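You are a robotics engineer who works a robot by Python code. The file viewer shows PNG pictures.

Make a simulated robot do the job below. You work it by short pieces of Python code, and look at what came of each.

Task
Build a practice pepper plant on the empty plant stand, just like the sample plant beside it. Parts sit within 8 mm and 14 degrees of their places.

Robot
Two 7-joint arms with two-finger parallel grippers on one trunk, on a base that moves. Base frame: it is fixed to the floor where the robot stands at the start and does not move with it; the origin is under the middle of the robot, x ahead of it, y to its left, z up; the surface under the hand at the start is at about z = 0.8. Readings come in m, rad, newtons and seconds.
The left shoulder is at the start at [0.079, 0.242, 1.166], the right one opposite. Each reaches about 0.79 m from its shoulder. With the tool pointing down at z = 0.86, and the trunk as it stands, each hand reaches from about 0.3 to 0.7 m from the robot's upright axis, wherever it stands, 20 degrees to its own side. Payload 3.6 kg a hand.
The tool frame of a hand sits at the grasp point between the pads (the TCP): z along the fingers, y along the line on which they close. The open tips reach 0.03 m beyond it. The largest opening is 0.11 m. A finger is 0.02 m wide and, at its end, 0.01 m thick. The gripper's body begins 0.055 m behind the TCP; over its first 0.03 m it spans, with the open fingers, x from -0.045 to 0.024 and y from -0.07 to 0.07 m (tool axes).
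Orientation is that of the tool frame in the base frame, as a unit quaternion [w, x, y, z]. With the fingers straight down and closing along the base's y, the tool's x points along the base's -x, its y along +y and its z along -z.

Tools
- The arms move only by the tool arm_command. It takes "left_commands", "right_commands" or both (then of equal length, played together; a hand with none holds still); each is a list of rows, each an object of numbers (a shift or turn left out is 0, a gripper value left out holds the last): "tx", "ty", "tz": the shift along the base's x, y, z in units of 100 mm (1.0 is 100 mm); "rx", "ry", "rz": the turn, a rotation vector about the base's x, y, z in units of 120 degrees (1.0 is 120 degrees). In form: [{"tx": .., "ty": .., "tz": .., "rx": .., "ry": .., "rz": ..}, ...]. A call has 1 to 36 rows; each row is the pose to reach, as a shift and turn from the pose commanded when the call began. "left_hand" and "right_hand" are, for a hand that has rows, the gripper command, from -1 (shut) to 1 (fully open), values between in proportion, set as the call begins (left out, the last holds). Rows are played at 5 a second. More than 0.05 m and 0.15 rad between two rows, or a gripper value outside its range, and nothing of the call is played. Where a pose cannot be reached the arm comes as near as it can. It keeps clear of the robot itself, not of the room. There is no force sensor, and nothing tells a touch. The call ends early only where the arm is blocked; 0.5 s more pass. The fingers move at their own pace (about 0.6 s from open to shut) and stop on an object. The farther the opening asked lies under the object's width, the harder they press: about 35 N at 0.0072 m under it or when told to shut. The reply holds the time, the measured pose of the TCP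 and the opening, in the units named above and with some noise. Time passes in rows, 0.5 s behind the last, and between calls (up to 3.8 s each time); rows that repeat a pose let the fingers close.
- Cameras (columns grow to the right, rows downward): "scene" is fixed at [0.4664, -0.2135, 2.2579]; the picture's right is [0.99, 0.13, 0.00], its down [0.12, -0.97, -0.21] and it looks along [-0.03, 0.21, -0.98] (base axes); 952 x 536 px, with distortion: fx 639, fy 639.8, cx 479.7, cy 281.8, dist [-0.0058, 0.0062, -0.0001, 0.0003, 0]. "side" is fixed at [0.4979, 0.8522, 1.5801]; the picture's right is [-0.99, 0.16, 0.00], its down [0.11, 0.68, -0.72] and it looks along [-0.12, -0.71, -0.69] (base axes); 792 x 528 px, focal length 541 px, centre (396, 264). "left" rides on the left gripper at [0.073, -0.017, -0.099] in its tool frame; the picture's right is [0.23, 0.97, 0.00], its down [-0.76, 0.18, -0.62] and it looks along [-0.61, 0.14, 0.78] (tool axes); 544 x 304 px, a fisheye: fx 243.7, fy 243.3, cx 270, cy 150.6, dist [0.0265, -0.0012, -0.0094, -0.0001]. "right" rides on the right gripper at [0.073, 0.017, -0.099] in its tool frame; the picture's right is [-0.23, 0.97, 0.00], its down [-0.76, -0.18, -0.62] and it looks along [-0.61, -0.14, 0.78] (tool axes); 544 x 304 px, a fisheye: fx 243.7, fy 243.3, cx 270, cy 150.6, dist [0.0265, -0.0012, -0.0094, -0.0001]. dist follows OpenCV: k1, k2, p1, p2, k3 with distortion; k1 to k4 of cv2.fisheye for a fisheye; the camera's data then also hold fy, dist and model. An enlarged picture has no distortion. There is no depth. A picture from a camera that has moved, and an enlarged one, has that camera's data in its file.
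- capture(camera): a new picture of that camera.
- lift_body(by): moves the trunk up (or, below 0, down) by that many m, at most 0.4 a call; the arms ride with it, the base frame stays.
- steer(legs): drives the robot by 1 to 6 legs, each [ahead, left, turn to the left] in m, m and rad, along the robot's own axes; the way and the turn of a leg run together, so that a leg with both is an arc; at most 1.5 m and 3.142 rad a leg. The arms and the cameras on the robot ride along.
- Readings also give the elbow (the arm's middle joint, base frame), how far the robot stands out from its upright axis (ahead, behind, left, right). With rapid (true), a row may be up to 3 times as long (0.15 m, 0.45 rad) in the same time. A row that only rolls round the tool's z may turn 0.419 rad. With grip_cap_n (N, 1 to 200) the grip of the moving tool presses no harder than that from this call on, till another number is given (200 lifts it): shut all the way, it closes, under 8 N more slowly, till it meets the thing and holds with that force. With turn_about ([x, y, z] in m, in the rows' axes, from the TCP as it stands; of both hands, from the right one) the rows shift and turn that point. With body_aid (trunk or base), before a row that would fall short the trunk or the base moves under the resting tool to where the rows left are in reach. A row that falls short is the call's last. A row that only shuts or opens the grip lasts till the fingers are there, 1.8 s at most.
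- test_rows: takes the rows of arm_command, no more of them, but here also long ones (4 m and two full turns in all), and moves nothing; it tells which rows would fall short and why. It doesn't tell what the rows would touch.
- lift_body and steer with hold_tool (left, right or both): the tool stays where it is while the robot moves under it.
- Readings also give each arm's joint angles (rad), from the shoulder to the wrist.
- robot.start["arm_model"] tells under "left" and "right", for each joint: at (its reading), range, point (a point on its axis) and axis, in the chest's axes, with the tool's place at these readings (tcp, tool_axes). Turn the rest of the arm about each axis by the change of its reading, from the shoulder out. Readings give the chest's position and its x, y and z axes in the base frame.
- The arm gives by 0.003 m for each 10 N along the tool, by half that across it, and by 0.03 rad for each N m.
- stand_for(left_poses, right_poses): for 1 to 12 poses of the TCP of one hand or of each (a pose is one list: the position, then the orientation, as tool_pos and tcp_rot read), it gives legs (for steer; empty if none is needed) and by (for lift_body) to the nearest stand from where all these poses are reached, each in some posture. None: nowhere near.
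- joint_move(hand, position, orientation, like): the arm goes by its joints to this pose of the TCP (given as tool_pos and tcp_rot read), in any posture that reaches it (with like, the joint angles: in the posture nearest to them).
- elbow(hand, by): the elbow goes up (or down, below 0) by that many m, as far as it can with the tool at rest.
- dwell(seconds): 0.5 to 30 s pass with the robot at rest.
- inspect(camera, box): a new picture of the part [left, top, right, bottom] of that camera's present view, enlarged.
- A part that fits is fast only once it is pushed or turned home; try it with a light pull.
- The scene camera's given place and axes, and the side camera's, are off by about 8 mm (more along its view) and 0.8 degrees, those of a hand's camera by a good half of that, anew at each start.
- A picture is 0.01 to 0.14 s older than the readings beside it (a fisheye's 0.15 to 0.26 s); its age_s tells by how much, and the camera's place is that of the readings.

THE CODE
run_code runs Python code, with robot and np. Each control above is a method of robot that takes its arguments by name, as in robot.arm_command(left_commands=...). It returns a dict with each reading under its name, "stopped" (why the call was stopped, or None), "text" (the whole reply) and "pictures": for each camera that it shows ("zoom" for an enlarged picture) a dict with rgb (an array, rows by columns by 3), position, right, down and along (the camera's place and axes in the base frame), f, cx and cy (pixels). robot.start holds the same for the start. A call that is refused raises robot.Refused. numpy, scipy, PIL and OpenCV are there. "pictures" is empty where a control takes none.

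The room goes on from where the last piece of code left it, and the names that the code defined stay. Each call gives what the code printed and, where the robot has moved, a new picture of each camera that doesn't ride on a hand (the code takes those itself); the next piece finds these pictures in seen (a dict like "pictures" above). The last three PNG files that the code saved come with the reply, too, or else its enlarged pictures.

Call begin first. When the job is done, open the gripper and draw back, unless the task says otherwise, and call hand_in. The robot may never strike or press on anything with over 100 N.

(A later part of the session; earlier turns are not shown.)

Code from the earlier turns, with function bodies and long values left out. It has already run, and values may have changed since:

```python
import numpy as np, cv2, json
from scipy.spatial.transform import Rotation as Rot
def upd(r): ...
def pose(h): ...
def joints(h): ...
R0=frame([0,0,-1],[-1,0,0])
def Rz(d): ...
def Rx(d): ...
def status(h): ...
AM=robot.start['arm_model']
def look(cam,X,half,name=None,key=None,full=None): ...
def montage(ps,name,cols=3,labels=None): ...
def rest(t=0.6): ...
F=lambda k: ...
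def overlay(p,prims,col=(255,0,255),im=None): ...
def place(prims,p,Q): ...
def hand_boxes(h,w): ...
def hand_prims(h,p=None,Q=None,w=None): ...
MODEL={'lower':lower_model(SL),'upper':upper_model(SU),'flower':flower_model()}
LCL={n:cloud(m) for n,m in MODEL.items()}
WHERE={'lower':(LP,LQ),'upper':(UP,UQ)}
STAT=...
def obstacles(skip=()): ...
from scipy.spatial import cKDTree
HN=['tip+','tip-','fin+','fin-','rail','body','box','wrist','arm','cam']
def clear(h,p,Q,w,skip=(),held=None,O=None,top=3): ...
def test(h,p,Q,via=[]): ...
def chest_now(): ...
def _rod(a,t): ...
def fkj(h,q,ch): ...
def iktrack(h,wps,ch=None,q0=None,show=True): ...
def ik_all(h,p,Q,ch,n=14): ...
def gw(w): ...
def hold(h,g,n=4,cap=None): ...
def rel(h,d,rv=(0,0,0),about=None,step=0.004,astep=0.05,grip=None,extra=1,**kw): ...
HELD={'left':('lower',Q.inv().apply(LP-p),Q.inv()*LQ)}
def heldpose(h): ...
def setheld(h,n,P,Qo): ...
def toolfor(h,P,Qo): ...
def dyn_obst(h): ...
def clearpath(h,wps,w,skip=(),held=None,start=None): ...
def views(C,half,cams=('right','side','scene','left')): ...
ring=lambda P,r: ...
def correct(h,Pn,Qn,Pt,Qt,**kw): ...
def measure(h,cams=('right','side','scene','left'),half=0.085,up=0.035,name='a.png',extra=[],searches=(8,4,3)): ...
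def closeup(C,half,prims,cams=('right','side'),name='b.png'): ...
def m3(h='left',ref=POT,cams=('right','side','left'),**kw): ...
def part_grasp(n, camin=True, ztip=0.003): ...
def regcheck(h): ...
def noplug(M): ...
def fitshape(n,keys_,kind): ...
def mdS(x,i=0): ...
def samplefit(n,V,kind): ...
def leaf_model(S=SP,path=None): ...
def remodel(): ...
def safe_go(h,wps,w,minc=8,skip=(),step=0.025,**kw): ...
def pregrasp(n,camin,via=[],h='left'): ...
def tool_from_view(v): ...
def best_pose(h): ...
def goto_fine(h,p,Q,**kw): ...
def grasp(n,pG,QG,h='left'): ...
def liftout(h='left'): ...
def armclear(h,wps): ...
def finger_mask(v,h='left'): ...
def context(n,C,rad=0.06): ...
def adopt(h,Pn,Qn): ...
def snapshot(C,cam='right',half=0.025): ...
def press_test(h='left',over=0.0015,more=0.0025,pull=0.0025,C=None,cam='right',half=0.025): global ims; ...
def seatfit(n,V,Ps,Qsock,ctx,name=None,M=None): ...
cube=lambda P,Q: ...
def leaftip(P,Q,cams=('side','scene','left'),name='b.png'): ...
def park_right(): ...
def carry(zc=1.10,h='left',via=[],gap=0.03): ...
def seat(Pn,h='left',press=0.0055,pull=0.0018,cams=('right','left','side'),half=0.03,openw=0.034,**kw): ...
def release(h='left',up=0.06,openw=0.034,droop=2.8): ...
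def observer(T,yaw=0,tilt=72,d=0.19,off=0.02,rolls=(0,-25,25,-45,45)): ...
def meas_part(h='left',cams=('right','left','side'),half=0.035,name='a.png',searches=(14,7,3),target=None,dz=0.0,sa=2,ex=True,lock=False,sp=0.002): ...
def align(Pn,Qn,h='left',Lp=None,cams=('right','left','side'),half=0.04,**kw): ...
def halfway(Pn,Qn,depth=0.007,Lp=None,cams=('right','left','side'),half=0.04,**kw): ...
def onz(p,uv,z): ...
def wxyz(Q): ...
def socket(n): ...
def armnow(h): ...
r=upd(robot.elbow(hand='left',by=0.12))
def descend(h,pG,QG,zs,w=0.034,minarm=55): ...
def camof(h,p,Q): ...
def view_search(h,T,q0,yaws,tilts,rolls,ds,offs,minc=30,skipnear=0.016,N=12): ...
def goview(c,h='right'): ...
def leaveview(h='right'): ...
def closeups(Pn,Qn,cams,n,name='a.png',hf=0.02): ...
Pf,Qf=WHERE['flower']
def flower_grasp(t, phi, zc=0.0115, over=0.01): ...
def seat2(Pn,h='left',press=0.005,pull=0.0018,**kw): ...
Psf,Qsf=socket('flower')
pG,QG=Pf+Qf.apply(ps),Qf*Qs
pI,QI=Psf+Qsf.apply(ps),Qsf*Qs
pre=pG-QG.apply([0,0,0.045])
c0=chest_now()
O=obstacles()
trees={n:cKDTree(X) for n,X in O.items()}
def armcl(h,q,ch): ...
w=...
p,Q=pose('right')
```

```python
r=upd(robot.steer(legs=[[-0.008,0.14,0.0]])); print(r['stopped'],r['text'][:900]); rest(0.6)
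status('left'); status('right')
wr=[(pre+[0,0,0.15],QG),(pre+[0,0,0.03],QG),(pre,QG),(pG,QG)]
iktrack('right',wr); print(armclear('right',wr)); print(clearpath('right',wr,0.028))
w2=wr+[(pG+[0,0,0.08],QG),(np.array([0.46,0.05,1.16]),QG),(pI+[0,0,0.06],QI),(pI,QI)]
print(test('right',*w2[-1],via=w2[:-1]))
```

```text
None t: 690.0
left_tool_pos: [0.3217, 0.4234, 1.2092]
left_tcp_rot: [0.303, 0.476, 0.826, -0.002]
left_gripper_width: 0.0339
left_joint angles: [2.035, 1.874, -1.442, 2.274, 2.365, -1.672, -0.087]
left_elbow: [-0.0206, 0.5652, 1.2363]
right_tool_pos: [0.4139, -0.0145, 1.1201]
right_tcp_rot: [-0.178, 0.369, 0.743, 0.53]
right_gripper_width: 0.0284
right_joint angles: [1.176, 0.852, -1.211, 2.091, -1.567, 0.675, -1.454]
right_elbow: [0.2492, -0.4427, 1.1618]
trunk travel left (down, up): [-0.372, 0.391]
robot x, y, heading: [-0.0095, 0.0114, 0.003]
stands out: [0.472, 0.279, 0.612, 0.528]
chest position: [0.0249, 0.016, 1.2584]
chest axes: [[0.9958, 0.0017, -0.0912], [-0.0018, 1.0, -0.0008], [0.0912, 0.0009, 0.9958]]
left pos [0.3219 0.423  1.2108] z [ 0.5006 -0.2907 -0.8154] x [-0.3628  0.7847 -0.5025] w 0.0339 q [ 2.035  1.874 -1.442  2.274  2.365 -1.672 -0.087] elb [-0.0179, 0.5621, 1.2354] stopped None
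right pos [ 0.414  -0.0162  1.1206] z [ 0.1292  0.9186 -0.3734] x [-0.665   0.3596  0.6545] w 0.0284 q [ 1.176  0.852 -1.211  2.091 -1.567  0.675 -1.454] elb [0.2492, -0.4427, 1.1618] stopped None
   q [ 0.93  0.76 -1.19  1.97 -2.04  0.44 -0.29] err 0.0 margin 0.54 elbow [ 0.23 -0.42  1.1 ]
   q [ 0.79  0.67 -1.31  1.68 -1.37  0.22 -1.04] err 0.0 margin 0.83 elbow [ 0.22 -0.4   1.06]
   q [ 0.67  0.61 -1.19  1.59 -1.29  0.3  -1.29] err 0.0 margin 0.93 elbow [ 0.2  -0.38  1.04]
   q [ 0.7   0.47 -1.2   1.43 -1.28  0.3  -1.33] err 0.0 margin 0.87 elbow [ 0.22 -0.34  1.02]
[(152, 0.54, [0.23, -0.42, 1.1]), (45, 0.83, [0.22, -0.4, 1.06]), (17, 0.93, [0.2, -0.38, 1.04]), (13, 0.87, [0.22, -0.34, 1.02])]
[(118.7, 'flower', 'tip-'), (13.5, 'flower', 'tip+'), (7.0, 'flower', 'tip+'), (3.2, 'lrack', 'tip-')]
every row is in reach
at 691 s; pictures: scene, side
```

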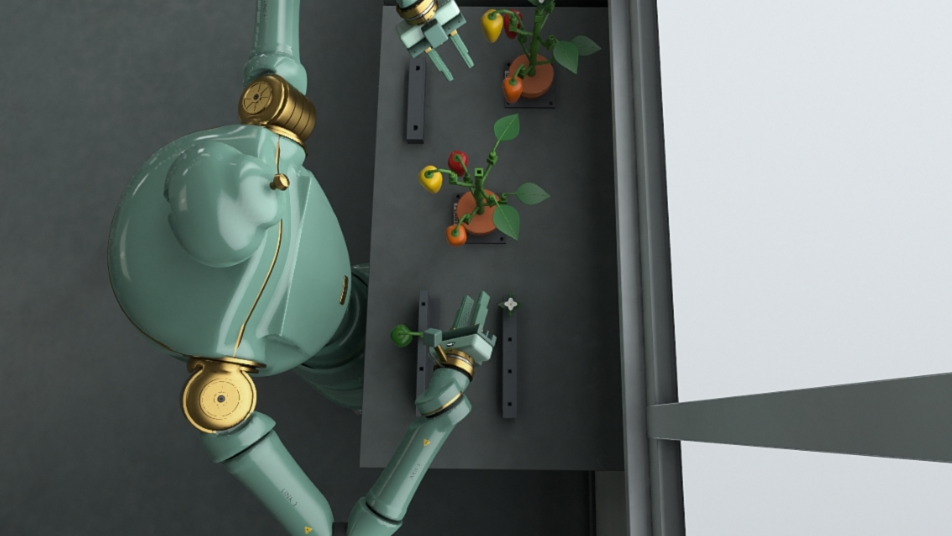

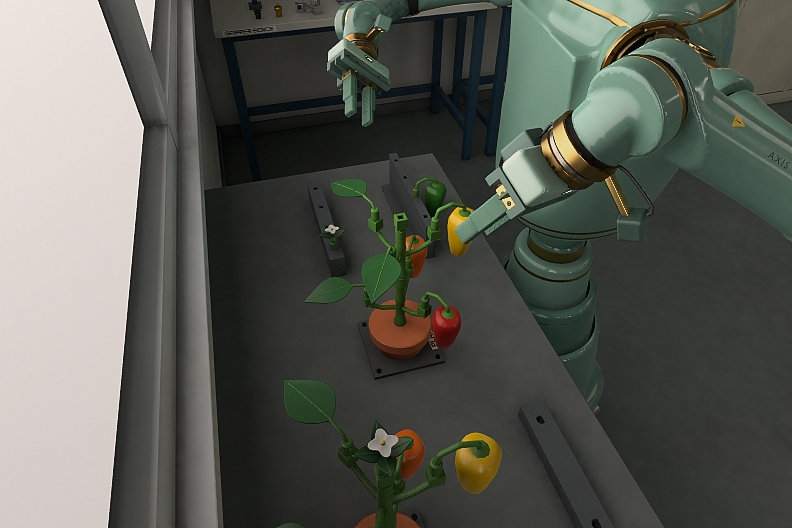

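```python
safe_go('right',[(pre+[0,0,0.15],QG),(pre+[0,0,0.08],QG)],0.028,minc=15,step=0.02); status('right'); print(armnow('right'))
upd(robot.elbow(hand='right',by=0.06)); status('right'); print(armnow('right'))
safe_go('right',[(pre+[0,0,0.045],QG)],0.028,minc=15,step=0.01); rest(0.8); status('right'); print(armnow('right'))
V=views(Pf+[0,0,0.025],0.045,('right','side'))
V.append(F(look('side',[0.36,-0.15,0.93],0.13)))
montage([overlay(v,place(noplug(MODEL['flower']),Pf,Qf)+hand_prims('right')[:2]) for v in V],'a.png',2)
```

```text
clear [(118.7, 'flower', 'tip-'), (52.8, 'flower', 'tip-')] every row is in reach
right at [ 0.4578 -0.0128  0.9661] err mm [-1.122   0.1388 -0.8875] deg [ 0.0218  0.0662 -0.2022] w 0.0284 stopped None
right pos [ 0.4578 -0.0128  0.9661] z [ 0.3797  0.8659 -0.3257] x [0.132  0.2977 0.9455] w 0.0284 q [ 0.84   0.726 -1.267  1.826 -1.82   0.279 -0.559] elb [0.2231, -0.4116, 1.0774] stopped None
[(88, 'prack'), (127, 'green')]
right pos [ 0.4575 -0.0132  0.9664] z [ 0.3797  0.8659 -0.3257] x [0.132  0.2977 0.9455] w 0.0284 q [ 1.093  0.754 -1.597  1.829 -2.105  0.058 -0.016] elb [0.2523, -0.4167, 1.1254] stopped None
[(89, 'prack'), (127, 'green')]
clear [(22.8, 'flower', 'tip+')] every row is in reach
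right at [ 0.459  -0.0126  0.9319] err mm [ 0.078   0.3388 -0.0875] deg [0.2618 0.0168 0.4957] w 0.0284 stopped None
right pos [ 0.4591 -0.0127  0.9319] z [ 0.3741  0.8695 -0.3224] x [0.1275 0.2962 0.9466] w 0.0284 q [ 1.134  0.703 -1.738  1.723 -2.054 -0.096  0.017] elb [0.2643, -0.4058, 1.1236] stopped None
[(60, 'prack'), (112, 'green')]
at 697 s; pictures: scene, side, a.png
```

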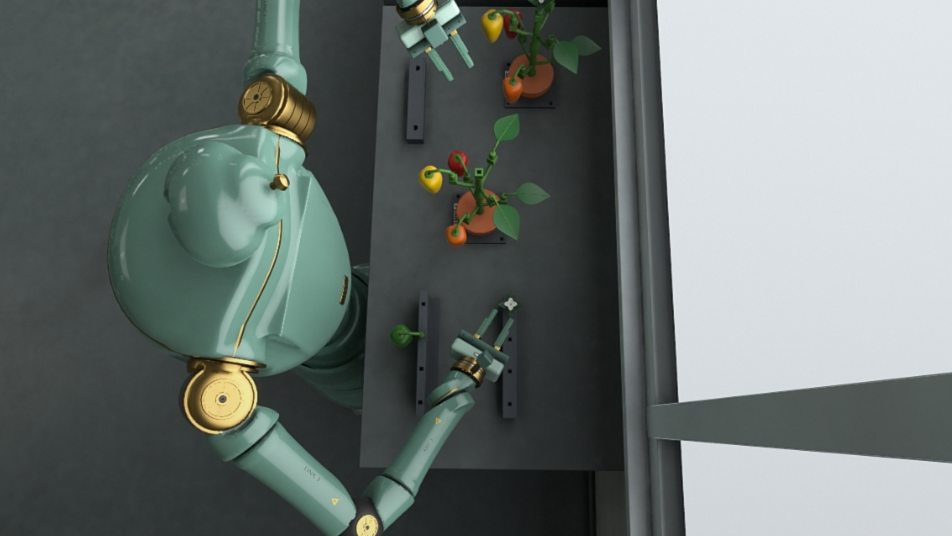

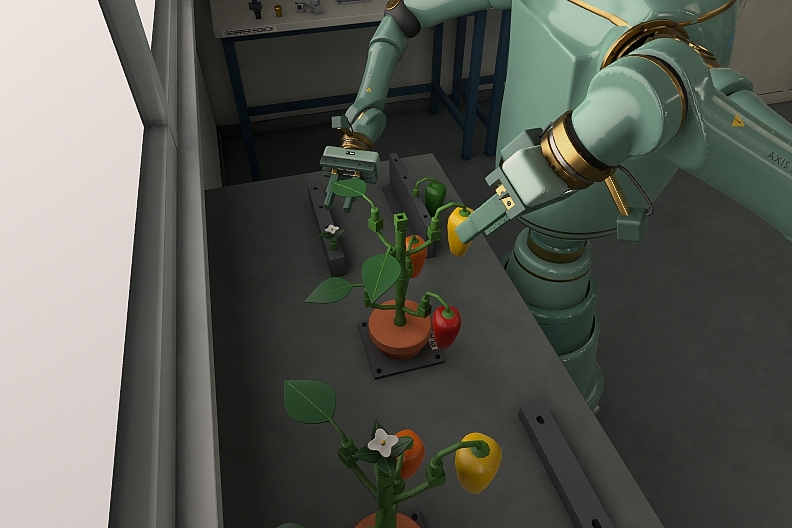

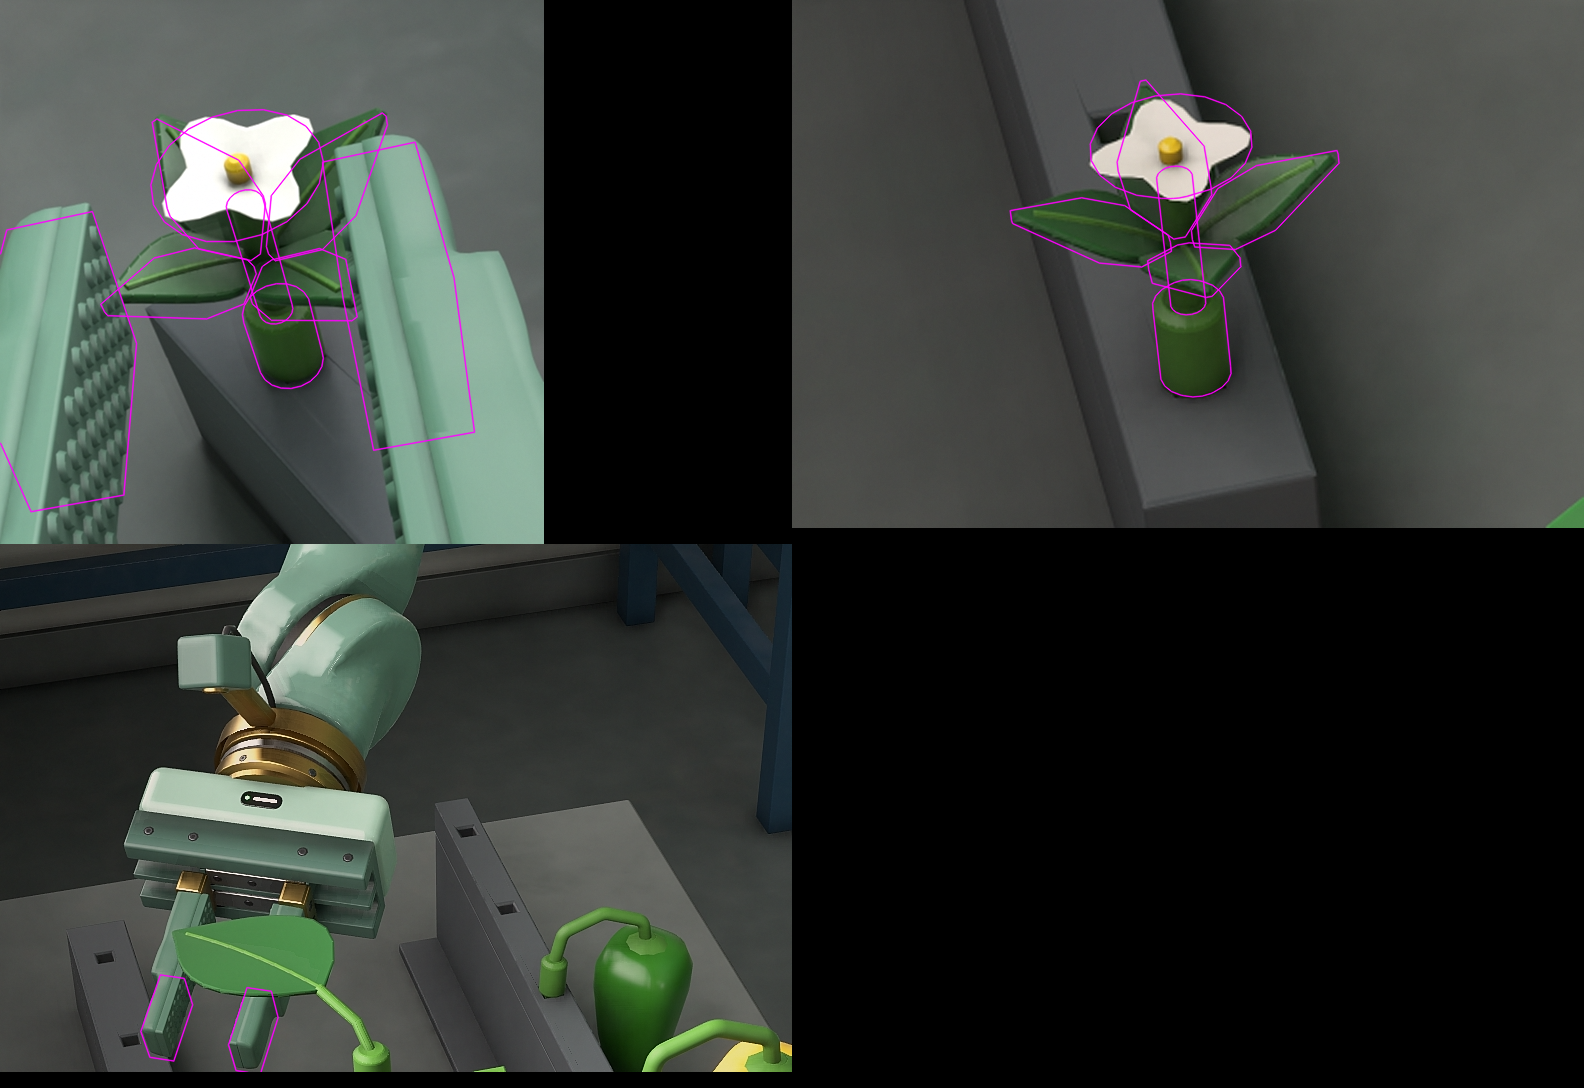

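```python
back=pG-QG.apply([0,0,0.052])
safe_go('right',[(back+[0,0,0.02],QG),(back,QG)],0.028,minc=8,step=0.008); rest(0.5); status('right'); print(armnow('right'))
goto_fine('right',pG-QG.apply([0,0,0.022]),QG,step=0.004); rest(0.8); p,Q=best_pose('right'); print('err tool axes',np.round(QG.inv().apply(p-pG)*1000,1),np.degrees((Q*QG.inv()).as_rotvec())); print(armnow('right'))
V=views(Pf+[0,0,0.02],0.04,('right','side'))
V.append(F(look('side',[0.36,-0.15,0.93],0.13)))
montage([overlay(v,place(noplug(MODEL['flower'])[:2],Pf,Qf)+hand_prims('right')[:2]) for v in V],'a.png',2)
```

```text
clear [(17.2, 'flower', 'tip+'), (13.4, 'flower', 'tip+')] every row is in reach
right at [ 0.4579 -0.0203  0.8901] err mm [ 1.6171 -1.2915  0.8335] deg [-0.211   0.0572  0.156 ] w 0.0284 stopped None
right pos [ 0.4579 -0.0202  0.8903] z [ 0.3743  0.8669 -0.3291] x [0.1299 0.3024 0.9443] w 0.0284 q [ 1.11   0.656 -1.826  1.607 -2.054 -0.23   0.07 ] elb [0.2651, -0.394, 1.1125] stopped None
[(24, 'prack'), (89, 'lrack')]
right moved mm [  8.5  26.8 -11.5] of [ 10.1  25.1 -11.3] turn [ 0.  -0.1 -0.2] at [0.4664 0.0066 0.8788] w 0.0284 None
err tool axes [  0.2  -1.2 -22.1] [-0.1709  0.0218  0.1104]
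[(25, 'prack'), (73, 'lrack')]
at 702 s; pictures: scene, side, a.png
```

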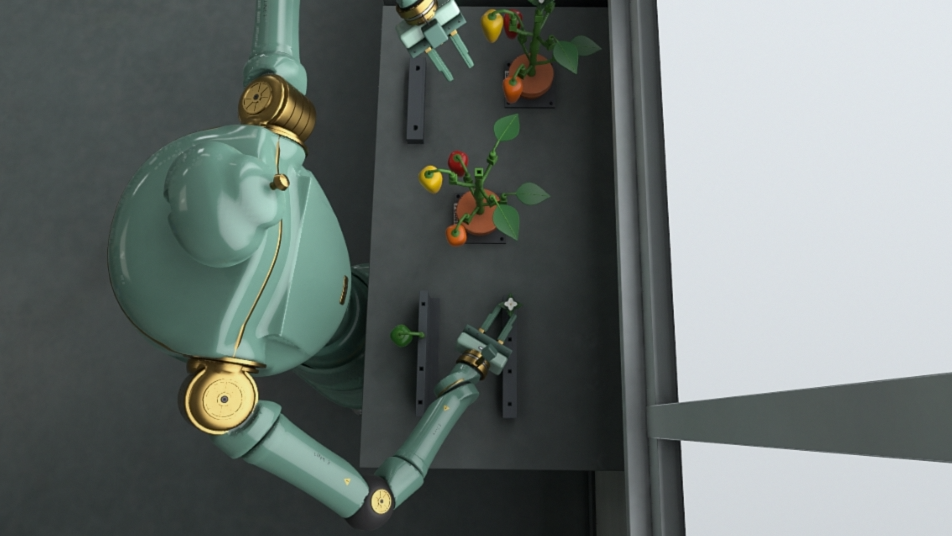

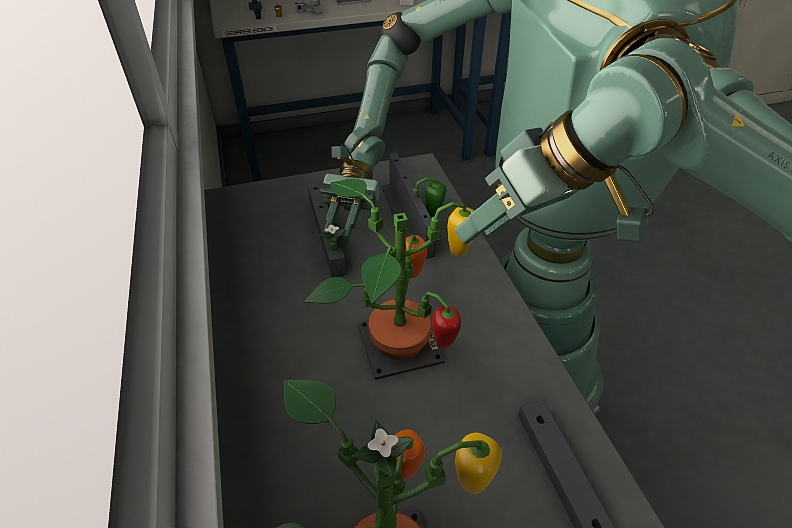

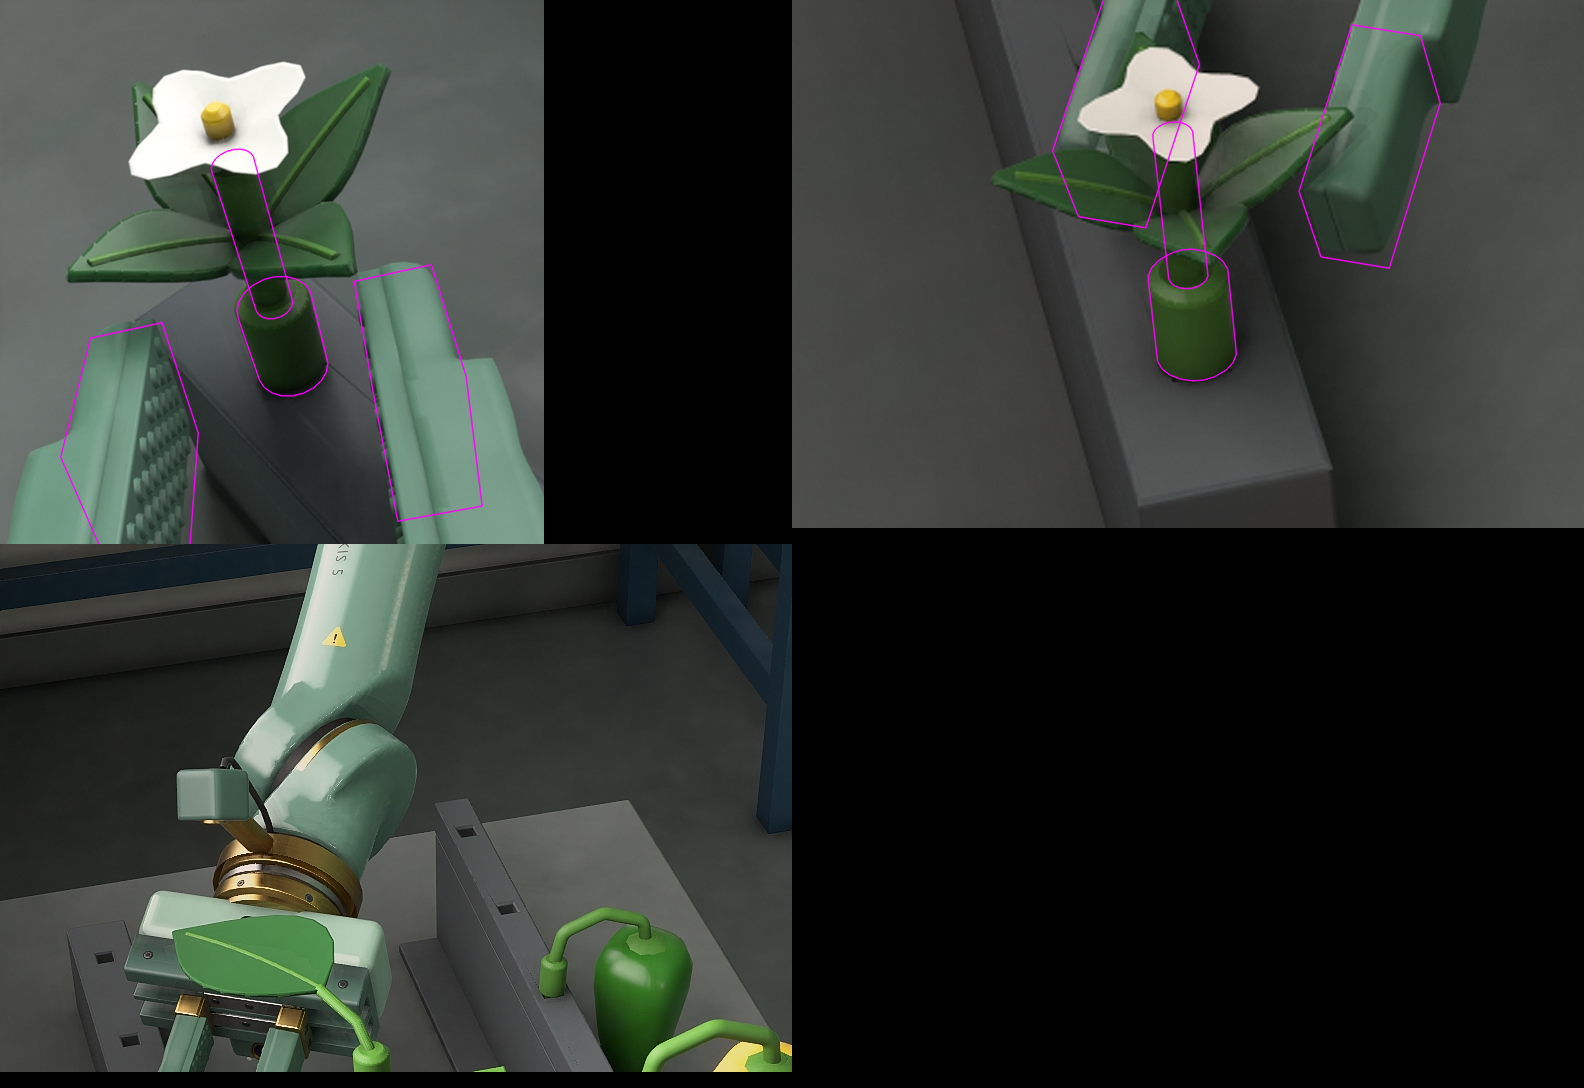

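```python
Xl=(STAT['lrack']-pG)@QG.as_matrix()
for nm,b in zip(HN,np.array(hand_boxes('right',0.028))):
    q=np.maximum(b[0::2]-Xl,Xl-b[1::2]); print(nm,round((np.linalg.norm(np.maximum(q,0),axis=1)+np.minimum(q.max(1),0)).min()*1000,1),end='; ')
goto_fine('right',pG,QG,step=0.003); rest(0.8); p,Q=best_pose('right'); print('err tool axes',np.round(QG.inv().apply(p-pG)*1000,1))
if np.linalg.norm(p-pG)>0.0012: goto_fine('right',pG,QG); rest(0.7); p,Q=best_pose('right'); print('err tool axes',np.round(QG.inv().apply(p-pG)*1000,1))
V=views(Pf+[0,0,0.02],0.035,('right','side'))
montage([overlay(v,place(noplug(MODEL['flower'])[:2],Pf,Qf)+hand_prims('right',p,Q)[:2]) for v in V],'a.png',2)
```

```text
tip+ 3.2; tip- 3.2; fin+ 11.0; fin- 14.2; rail 17.6; body 20.2; box 11.3; wrist 28.8; arm 90.6; cam 107.7; right moved mm [10.7 19.7 -6.9] of [ 9.4 18.6 -7.4] turn [ 0.6 -0.  -0.4] at [0.4769 0.0262 0.8722] w 0.0284 None
err tool axes [0.5 1.  0.3]
at 705 s; pictures: scene, side, a.png
```

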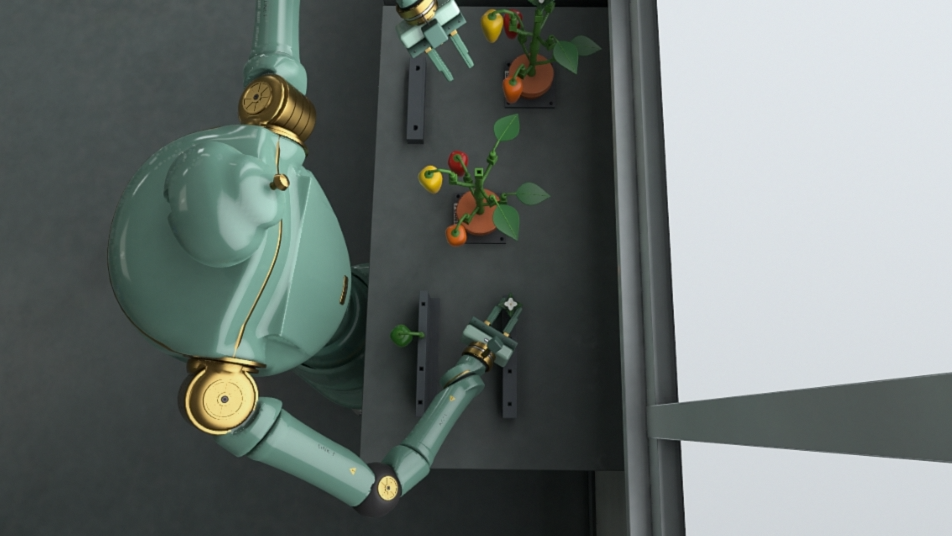

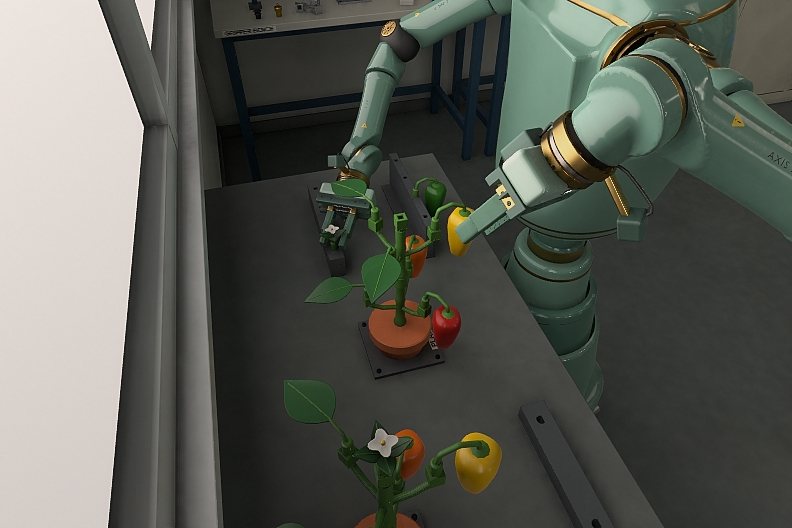

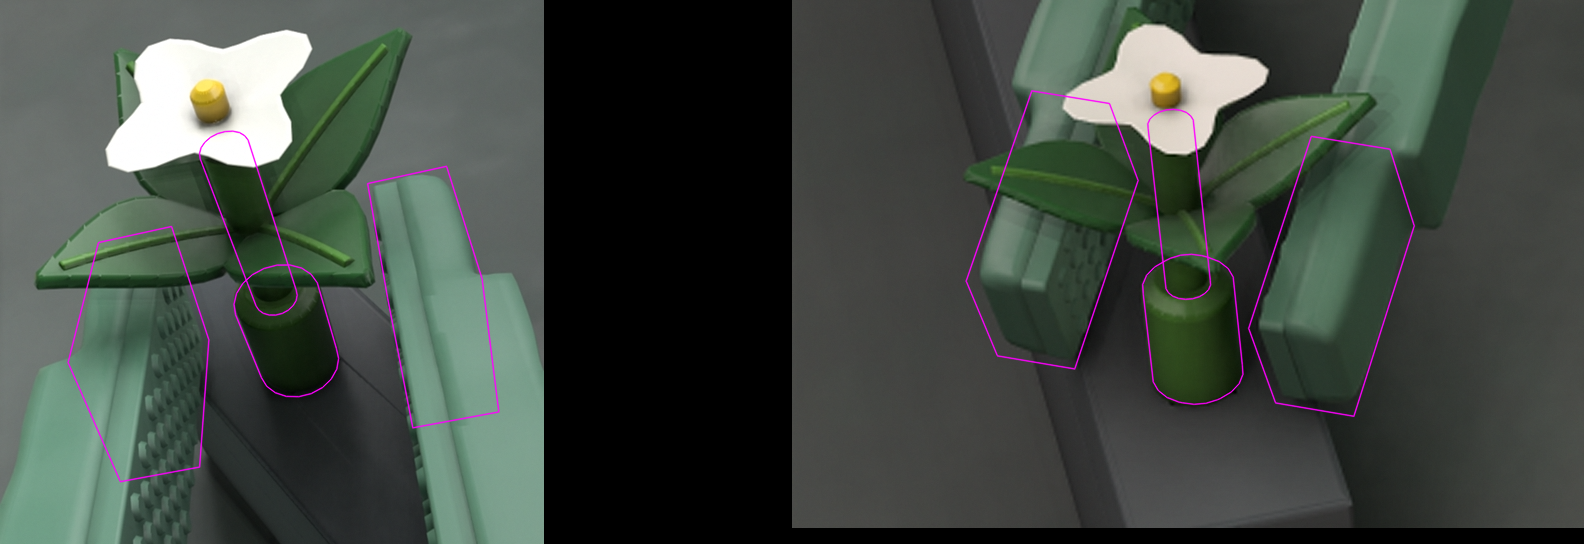

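```python
d=Rz(66.5).apply([0.0015,0,0])+QG.apply([0,-0.0007,0]); rel('right',d); rest(0.6); p,Q=best_pose('right')
hold('right',-1,6,cap=10); hold('right',-1,3,cap=200); rest(0.5)
t=Q.inv().apply(Pf-p); t[1]=0; HELD['right']=('flower',t,Q.inv()*Qf); print(t*1000)
A=views(Pf+[0,0,0.02],0.035,('right','side'))
w=robot.dwell(seconds=0.5)['right_gripper_width']; print(w)
if 0.009<w<0.0135:
    WHERE.pop('flower'); rel('right',[0,0,0.024],step=0.003); rest(0.7)
    P,Qo=heldpose('right'); B=views(P+[0,0,0.015],0.04,('right','side'))
    montage([overlay(v,place(MODEL['flower'][:3],Pf,Qf)) for v in A]+[overlay(v,place(MODEL['flower'][:3],P,Qo)) for v in B],'a.png',2)
```

```text
right moved mm [-0.7  0.9 -1.6] of [-0.   1.7  0. ] turn [0. 0. 0.] at [0.4763 0.0266 0.8707] w 0.0284 None
right width 0.0115 pos [0.4776, 0.0266, 0.8706] None
right width 0.0111 pos [0.4772, 0.0266, 0.8705] None
[-14.6624   0.      24.4432]
0.0111
right moved mm [-0.2 -1.4 23. ] of [ 0.  0. 24.] turn [0. 0. 0.] at [0.4772 0.0252 0.8937] w 0.0111 None
at 713 s; pictures: scene, side, a.png
```

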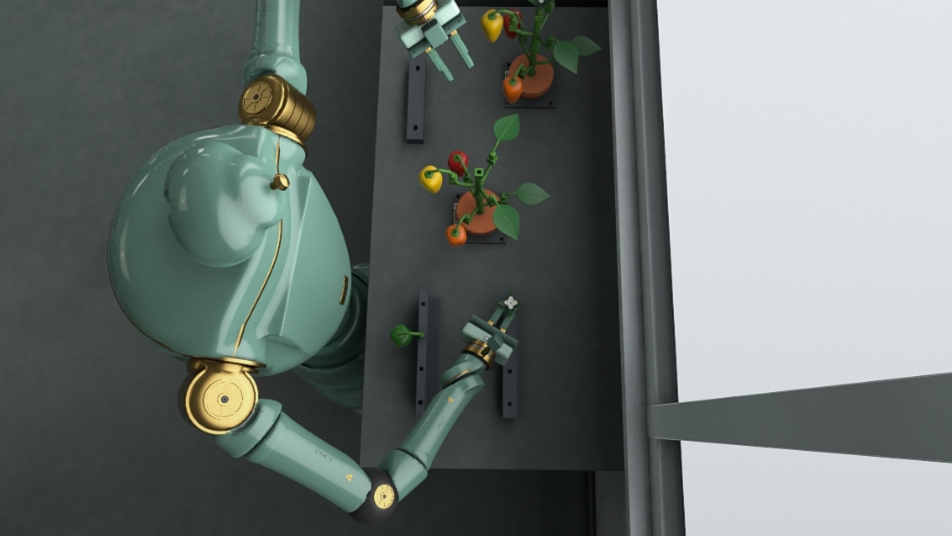

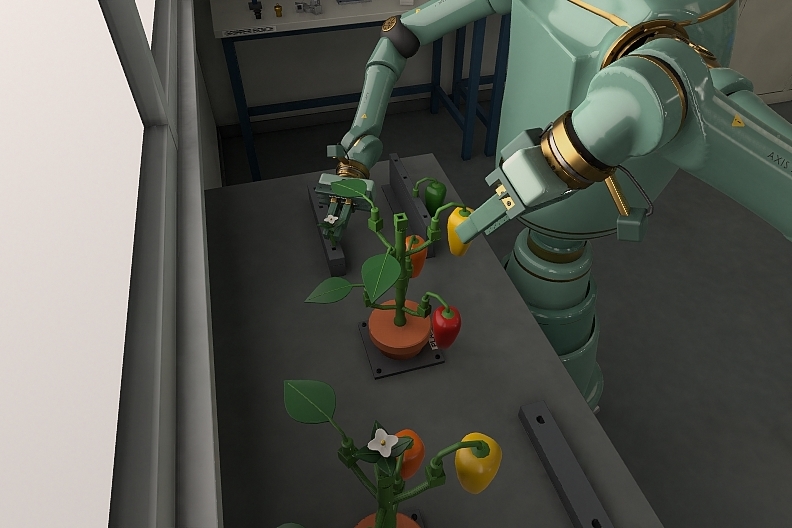

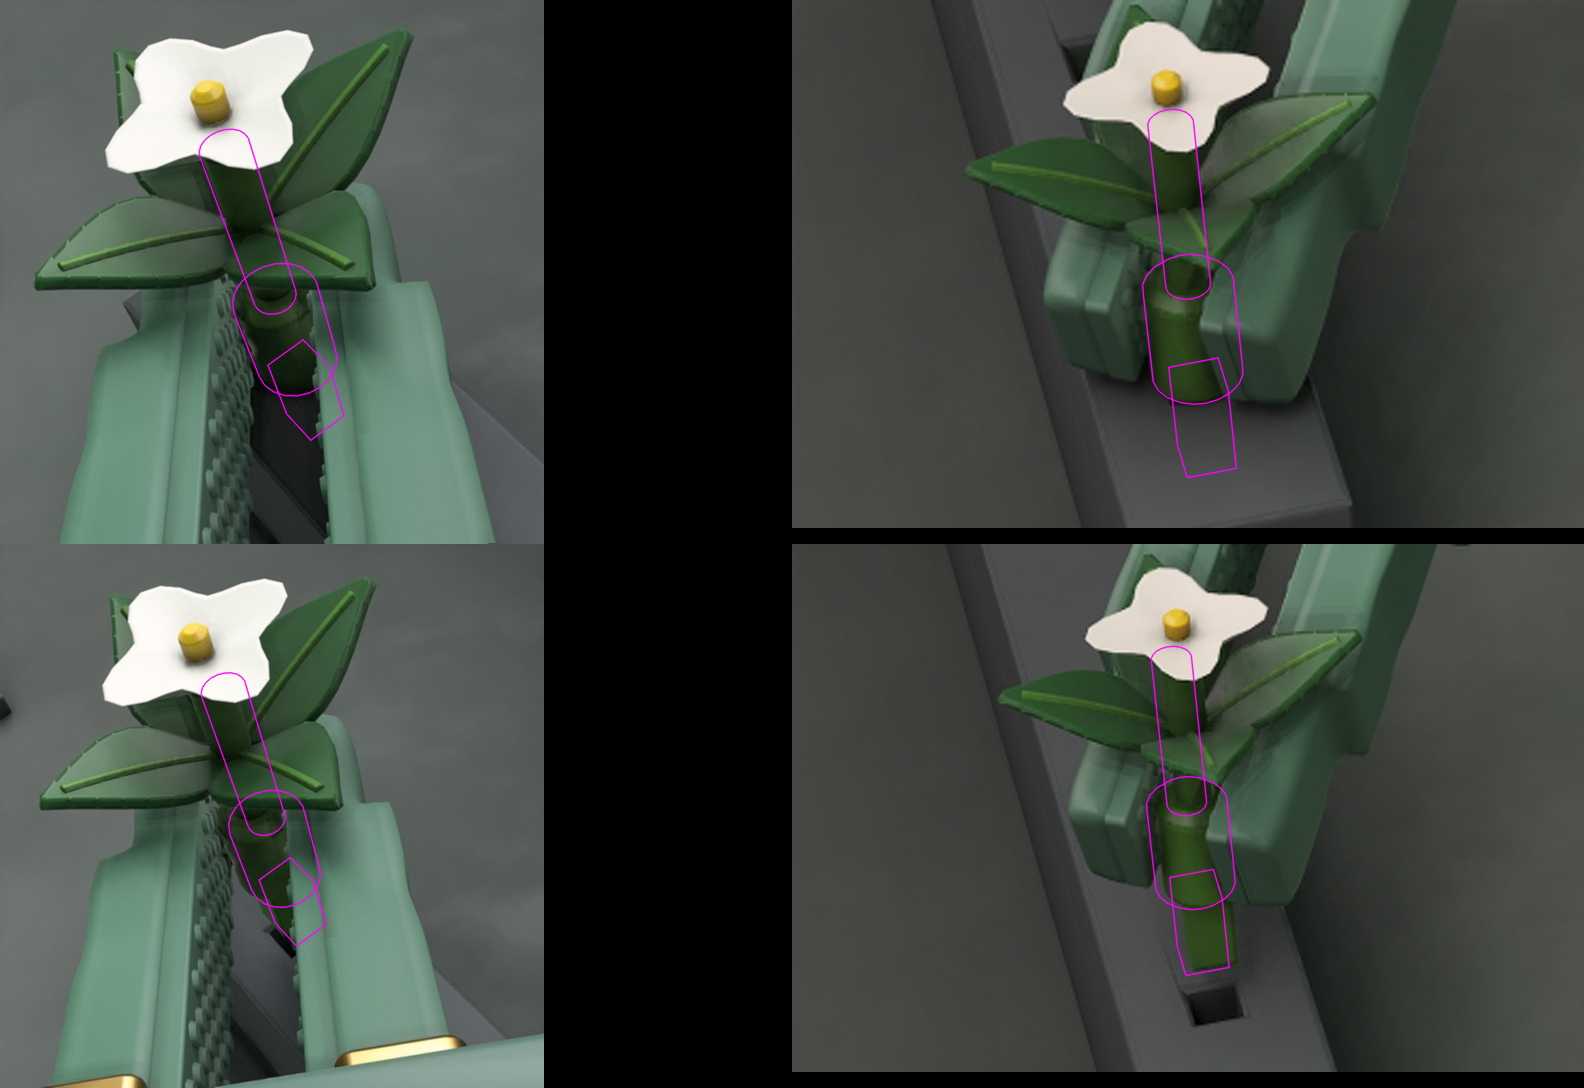

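```python
p,Q=pose('right'); pI,QI=toolfor('right',Psf,Qsf)
w1=[(p+[0,0,0.06],Q),(np.array([0.45,0.0,1.05]),QI),(np.array([0.41,0.02,1.16]),QI)]
w2=[(pI+[0,0,0.055],QI),(pI+[0,0,0.03],QI)]
iktrack('right',w1+w2); print(test('right',*(w1+w2)[-1],via=(w1+w2)[:-1]))
safe_go('right',w1,0.011,minc=5,step=0.015); status('right'); print(armnow('right'))
iktrack('right',w2+[(pI,QI)]); print(test('right',pI,QI,via=w2)); print(clearpath('right',w2,0.011,held=HELD['right']))
```

```text
q [ 1.02  0.61 -1.49  1.69 -1.95  0.13 -0.25] err 0.0 margin 0.82 elbow [ 0.26 -0.38  1.09]
   q [ 0.91  0.74 -1.15  2.02 -2.21  0.51 -0.16] err 0.0 margin 0.49 elbow [ 0.23 -0.42  1.09]
   q [ 1.06  0.7  -1.03  2.27 -2.43  0.87  0.11] err 0.0 margin 0.24 elbow [ 0.26 -0.41  1.12]
   q [ 1.46  0.03 -1.49  1.86 -2.86  0.94  0.77] err 22.1 margin 0.0 elbow [ 0.35 -0.21  1.2 ]
   q [ 1.37  0.03 -1.49  1.86 -2.86  0.92  0.73] err 37.8 margin 0.0 elbow [ 0.34 -0.21  1.17]
every row is in reach
clear [(20.1, 'lrack', 'HELD'), (78.7, 'lrack', 'HELD'), (94.4, 'leaf3', 'HELD')] every row is in reach
right at [0.4104 0.0212 1.1615] err mm [0.4 1.2 1.5] deg [0.1998 0.1397 0.4303] w 0.0111 stopped None
right pos [0.4104 0.0212 1.1615] z [ 0.3765  0.8688 -0.3215] x [0.1286 0.2946 0.9469] w 0.0111 q [ 1.147  0.726 -1.129  2.272 -2.428  0.792  0.202] elb [0.2714, -0.4163, 1.1429] stopped None
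[(238, 'prack'), (249, 'green')]
   q [ 1.46  0.03 -1.49  1.87 -2.86  0.94  0.77] err 21.8 margin 0.0 elbow [ 0.35 -0.21  1.2 ]
   q [ 1.37  0.03 -1.49  1.86 -2.86  0.92  0.74] err 37.7 margin 0.0 elbow [ 0.34 -0.21  1.17]
   q [ 1.24  0.03 -1.46  1.84 -2.86  0.91  0.64] err 52.3 margin 0.0 elbow [ 0.33 -0.21  1.13]
right hand would fall short: row 4, 5, 6, 7 (row 4: joint 5 at its end (1 is at the shoulder); short by 0.032 m and 0.0 rad; another posture of the arm reaches the last pose; with body_aid the robot looks for a place from which the rows are in reach)
[(40.4, 'upper', 'HELD'), (15.7, 'upper', 'HELD')]
at 717 s; pictures: scene, side
```

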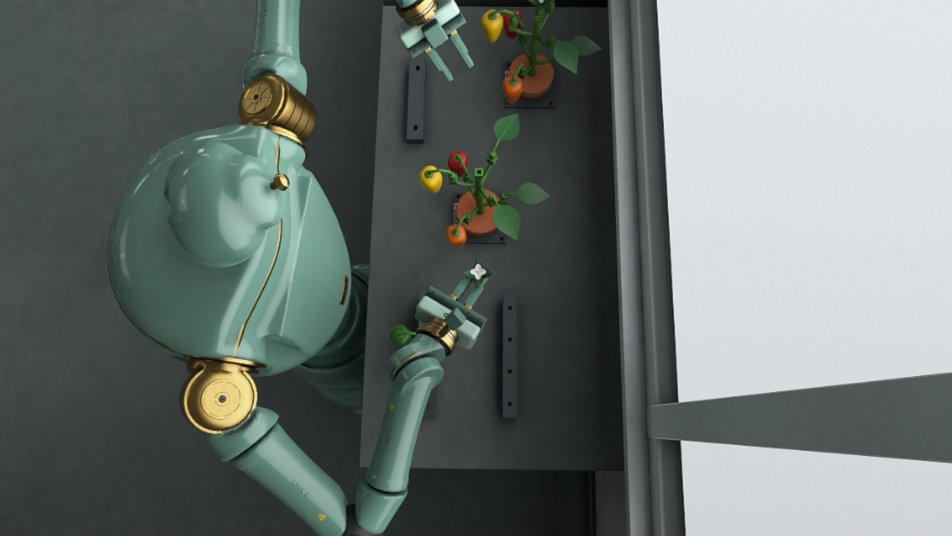

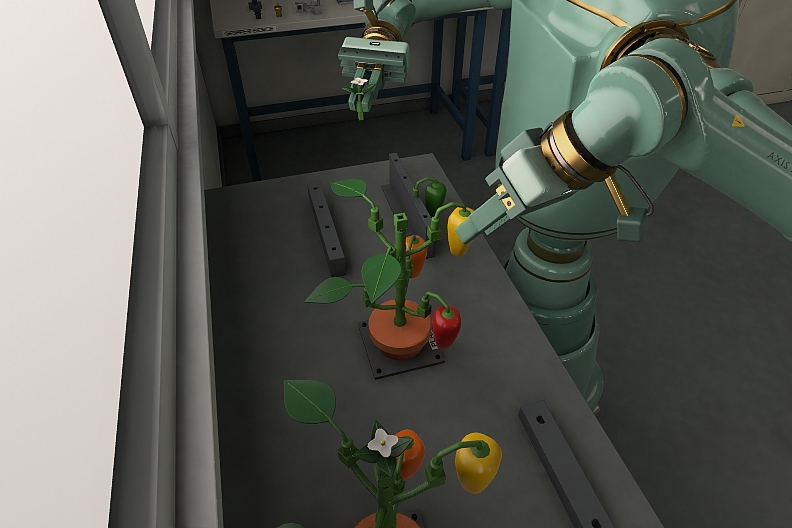

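```python
ch=chest_now(); qn=joints('right'); lo,hi=np.array(AM['right']['range']).T
for nm,(p_,Q_) in (('put',(pI,QI)),):
    for q,m,el in ik_all('right',p_,Q_,ch,n=24): print(nm,np.round(q,2),round(m,2),np.round(el,2))
pJ=np.array([0.43,0.04,1.18])
for q,m,el in ik_all('right',pJ,QI,ch,n=24):
    print('here',np.round(q,2),round(m,2),np.round(el,2))
    path=[fkj('right',qn+(q-qn)*s,ch) for s in np.linspace(0,1,7)]
    print('   ',[np.round(a[0],2).tolist() for a in path],[int(np.degrees((Rot.from_matrix(a[1])*QI.inv()).magnitude())) for a in path])
    for (q2,e,m2,el2) in iktrack('right',w2+[(pI,QI)],q0=q,show=False)[::2]: print('      ->',np.round(q2,2),round(e*1000,1),round(m2,2),np.round(el2,2))
```

```text
put [ 1.75 -0.03 -1.92  1.83  0.28 -0.76 -1.21] 0.37 [ 0.35 -0.19  1.27]
put [ 2.07 -0.2  -2.18  1.83  2.79  0.78  2.16] 0.07 [ 0.33 -0.14  1.36]
here [ 1.4   0.69 -1.33  2.18 -2.4   0.68  0.38] 0.33 [ 0.3 -0.4  1.2]
    [[0.41, 0.02, 1.16], [0.41, 0.03, 1.16], [0.42, 0.03, 1.17], [0.42, 0.03, 1.17], [0.42, 0.04, 1.17], [0.43, 0.04, 1.18], [0.43, 0.04, 1.18]] [0, 0, 0, 0, 0, 0, 0]
      -> [ 1.46  0.03 -1.49  1.87 -2.86  0.93  0.77] 21.9 0.0 [ 0.35 -0.21  1.2 ]
      -> [ 1.24  0.03 -1.46  1.84 -2.86  0.91  0.64] 52.3 0.0 [ 0.33 -0.21  1.13]
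here [ 2.06  0.63 -2.07  2.18  0.07 -0.33 -1.24] 0.33 [ 0.3  -0.39  1.35]
    [[0.41, 0.02, 1.16], [0.36, 0.05, 1.17], [0.33, 0.07, 1.18], [0.32, 0.08, 1.19], [0.34, 0.08, 1.2], [0.38, 0.07, 1.2], [0.43, 0.04, 1.18]] [0, 16, 25, 29, 25, 15, 0]
      -> [ 1.76  0.01 -1.74  1.86  0.54 -0.79 -1.48] 0.0 0.42 [ 0.36 -0.2   1.28]
      -> [ 1.44  0.03 -1.64  1.83  0.48 -0.83 -1.73] 0.0 0.44 [ 0.35 -0.21  1.18]
here [ 2.24  0.52 -2.28  2.18  2.52  0.4   2.34] 0.29 [ 0.29 -0.36  1.39]
    [[0.41, 0.02, 1.16], [0.31, 0.05, 1.15], [0.24, 0.06, 1.19], [0.24, 0.07, 1.23], [0.29, 0.08, 1.25], [0.36, 0.08, 1.23], [0.43, 0.04, 1.18]] [0, 59, 118, 178, 121, 61, 0]
      -> [ 2.33 -0.23 -2.2   1.86  2.81  0.7   2.42] 0.0 0.05 [ 0.29 -0.13  1.43]
      -> [ 2.07 -0.2  -2.18  1.83  2.79  0.78  2.16] 0.0 0.07 [ 0.33 -0.14  1.36]
at 717 s; pictures: none, as the robot has not moved
```

```python
r=upd(robot.joint_move(hand='right',position=pJ.tolist(),orientation=wxyz(QI),like=[2.06,0.63,-2.07,2.18,0.07,-0.33,-1.24])); status('right')
print(test('right',pI,QI,via=w2))
safe_go('right',w2,0.011,minc=12,step=0.012); rest(0.7); status('right'); print(armnow('right'))
ql=joints('left')
WHERE['tmp']=heldpose('right'); LCL['tmp']=LCL['flower'][LCL['flower'][:,2]>0.025]
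cand=view_search('left',Psf+[0,0,0.005],ql,(-170,-155,-140,-125),(55,68),(-90,-45,0,45),(0.15,0.19),(-0.03,0.0))
WHERE.pop('tmp')
for c in sorted(cand,key=lambda c:c['el'])[:20]: print({k:v for k,v in c.items() if k not in 'pQ'})
```

```text
right pos [0.4298 0.039  1.1799] z [ 0.3869  0.864  -0.3223] x [0.1296 0.2951 0.9466] w 0.0111 q [ 2.058  0.623 -2.08   2.185  0.024 -0.34  -1.197] elb [0.2979, -0.3869, 1.351] stopped None
every row is in reach
clear [(40.7, 'upper', 'HELD'), (15.7, 'upper', 'HELD')] every row is in reach
right at [0.3811 0.2444 1.1419] err mm [-0.5695  0.7194  0.5212] deg [ 0.0847  0.0004 -0.2018] w 0.0111 stopped None
right pos [0.3806 0.2428 1.1434] z [ 0.3845  0.8647 -0.3233] x [0.1285 0.2966 0.9463] w 0.0111 q [ 1.909 -0.056 -1.955  1.857  0.293 -0.742 -1.073] elb [0.3486, -0.1838, 1.3262] stopped None
[(129, 'leaf3'), (139, 'yellow')]
{'yaw': -140, 'tilt': 68, 'roll': -90, 'd': 0.19, 'off': -0.03, 'az': -47, 'el': 2, 'L': np.float64(0.307), 'occ': 12, 'm': np.float64(0.2), 'cl': 98.6}
{'yaw': -140, 'tilt': 68, 'roll': -45, 'd': 0.15, 'off': -0.03, 'az': -63, 'el': 3, 'L': np.float64(0.27), 'occ': 13, 'm': np.float64(0.26), 'cl': 73.1}
{'yaw': -140, 'tilt': 68, 'roll': -90, 'd': 0.15, 'off': 0.0, 'az': -46, 'el': 6, 'L': np.float64(0.26), 'occ': 13, 'm': np.float64(0.17), 'cl': 64.2}
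{'yaw': -140, 'tilt': 68, 'roll': -45, 'd': 0.19, 'off': -0.03, 'az': -61, 'el': 6, 'L': np.float64(0.307), 'occ': 13, 'm': np.float64(0.21), 'cl': 107.6}
{'yaw': -140, 'tilt': 68, 'roll': -90, 'd': 0.19, 'off': 0.0, 'az': -47, 'el': 8, 'L': np.float64(0.299), 'occ': 13, 'm': np.float64(0.21), 'cl': 101.2}
{'yaw': -140, 'tilt': 68, 'roll': -45, 'd': 0.15, 'off': 0.0, 'az': -59, 'el': 8, 'L': np.float64(0.26), 'occ': 14, 'm': np.float64(0.17), 'cl': 65.3}
{'yaw': -140, 'tilt': 68, 'roll': -45, 'd': 0.19, 'off': 0.0, 'az': -58, 'el': 9, 'L': np.float64(0.299), 'occ': 14, 'm': np.float64(0.21), 'cl': 103.6}
{'yaw': -155, 'tilt': 55, 'roll': -90, 'd': 0.15, 'off': -0.03, 'az': -61, 'el': 13, 'L': np.float64(0.27), 'occ': 14, 'm': np.float64(0.17), 'cl': 51.7}
{'yaw': -140, 'tilt': 55, 'roll': -90, 'd': 0.15, 'off': -0.03, 'az': -46, 'el': 13, 'L': np.float64(0.27), 'occ': 14, 'm': np.float64(0.13), 'cl': 68.8}
{'yaw': -140, 'tilt': 55, 'roll': -90, 'd': 0.19, 'off': -0.03, 'az': -47, 'el': 15, 'L': np.float64(0.307), 'occ': 14, 'm': np.float64(0.18), 'cl': 107.6}
{'yaw': -155, 'tilt': 55, 'roll': -45, 'd': 0.15, 'off': -0.03, 'az': -79, 'el': 16, 'L': np.float64(0.27), 'occ': 15, 'm': np.float64(0.16), 'cl': 75.7}
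{'yaw': -140, 'tilt': 55, 'roll': -45, 'd': 0.15, 'off': -0.03, 'az': -64, 'el': 16, 'L': np.float64(0.27), 'occ': 15, 'm': np.float64(0.21), 'cl': 74.4}
{'yaw': -140, 'tilt': 68, 'roll': 0, 'd': 0.15, 'off': -0.03, 'az': -73, 'el': 17, 'L': np.float64(0.27), 'occ': 15, 'm': np.float64(0.27), 'cl': 72.2}
{'yaw': -140, 'tilt': 68, 'roll': 0, 'd': 0.15, 'off': 0.0, 'az': -67, 'el': 17, 'L': np.float64(0.26), 'occ': 15, 'm': np.float64(0.17), 'cl': 72.1}
{'yaw': -140, 'tilt': 55, 'roll': -45, 'd': 0.19, 'off': -0.03, 'az': -62, 'el': 18, 'L': np.float64(0.307), 'occ': 15, 'm': np.float64(0.25), 'cl': 109.4}
{'yaw': -140, 'tilt': 68, 'roll': 0, 'd': 0.19, 'off': -0.03, 'az': -71, 'el': 18, 'L': np.float64(0.307), 'occ': 15, 'm': np.float64(0.22), 'cl': 108.6}
{'yaw': -140, 'tilt': 68, 'roll': 0, 'd': 0.19, 'off': 0.0, 'az': -65, 'el': 18, 'L': np.float64(0.299), 'occ': 15, 'm': np.float64(0.21), 'cl': 112.0}
{'yaw': -155, 'tilt': 55, 'roll': -90, 'd': 0.15, 'off': 0.0, 'az': -61, 'el': 19, 'L': np.float64(0.26), 'occ': 15, 'm': np.float64(0.17), 'cl': 68.7}
{'yaw': -140, 'tilt': 55, 'roll': -90, 'd': 0.15, 'off': 0.0, 'az': -46, 'el': 19, 'L': np.float64(0.26), 'occ': 15, 'm': np.float64(0.13), 'cl': 62.5}
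{'yaw': -155, 'tilt': 55, 'roll': -45, 'd': 0.15, 'off': 0.0, 'az': -74, 'el': 20, 'L': np.float64(0.26), 'occ': 16, 'm': np.float64(0.17), 'cl': 62.8}
at 726 s; pictures: scene, side
```

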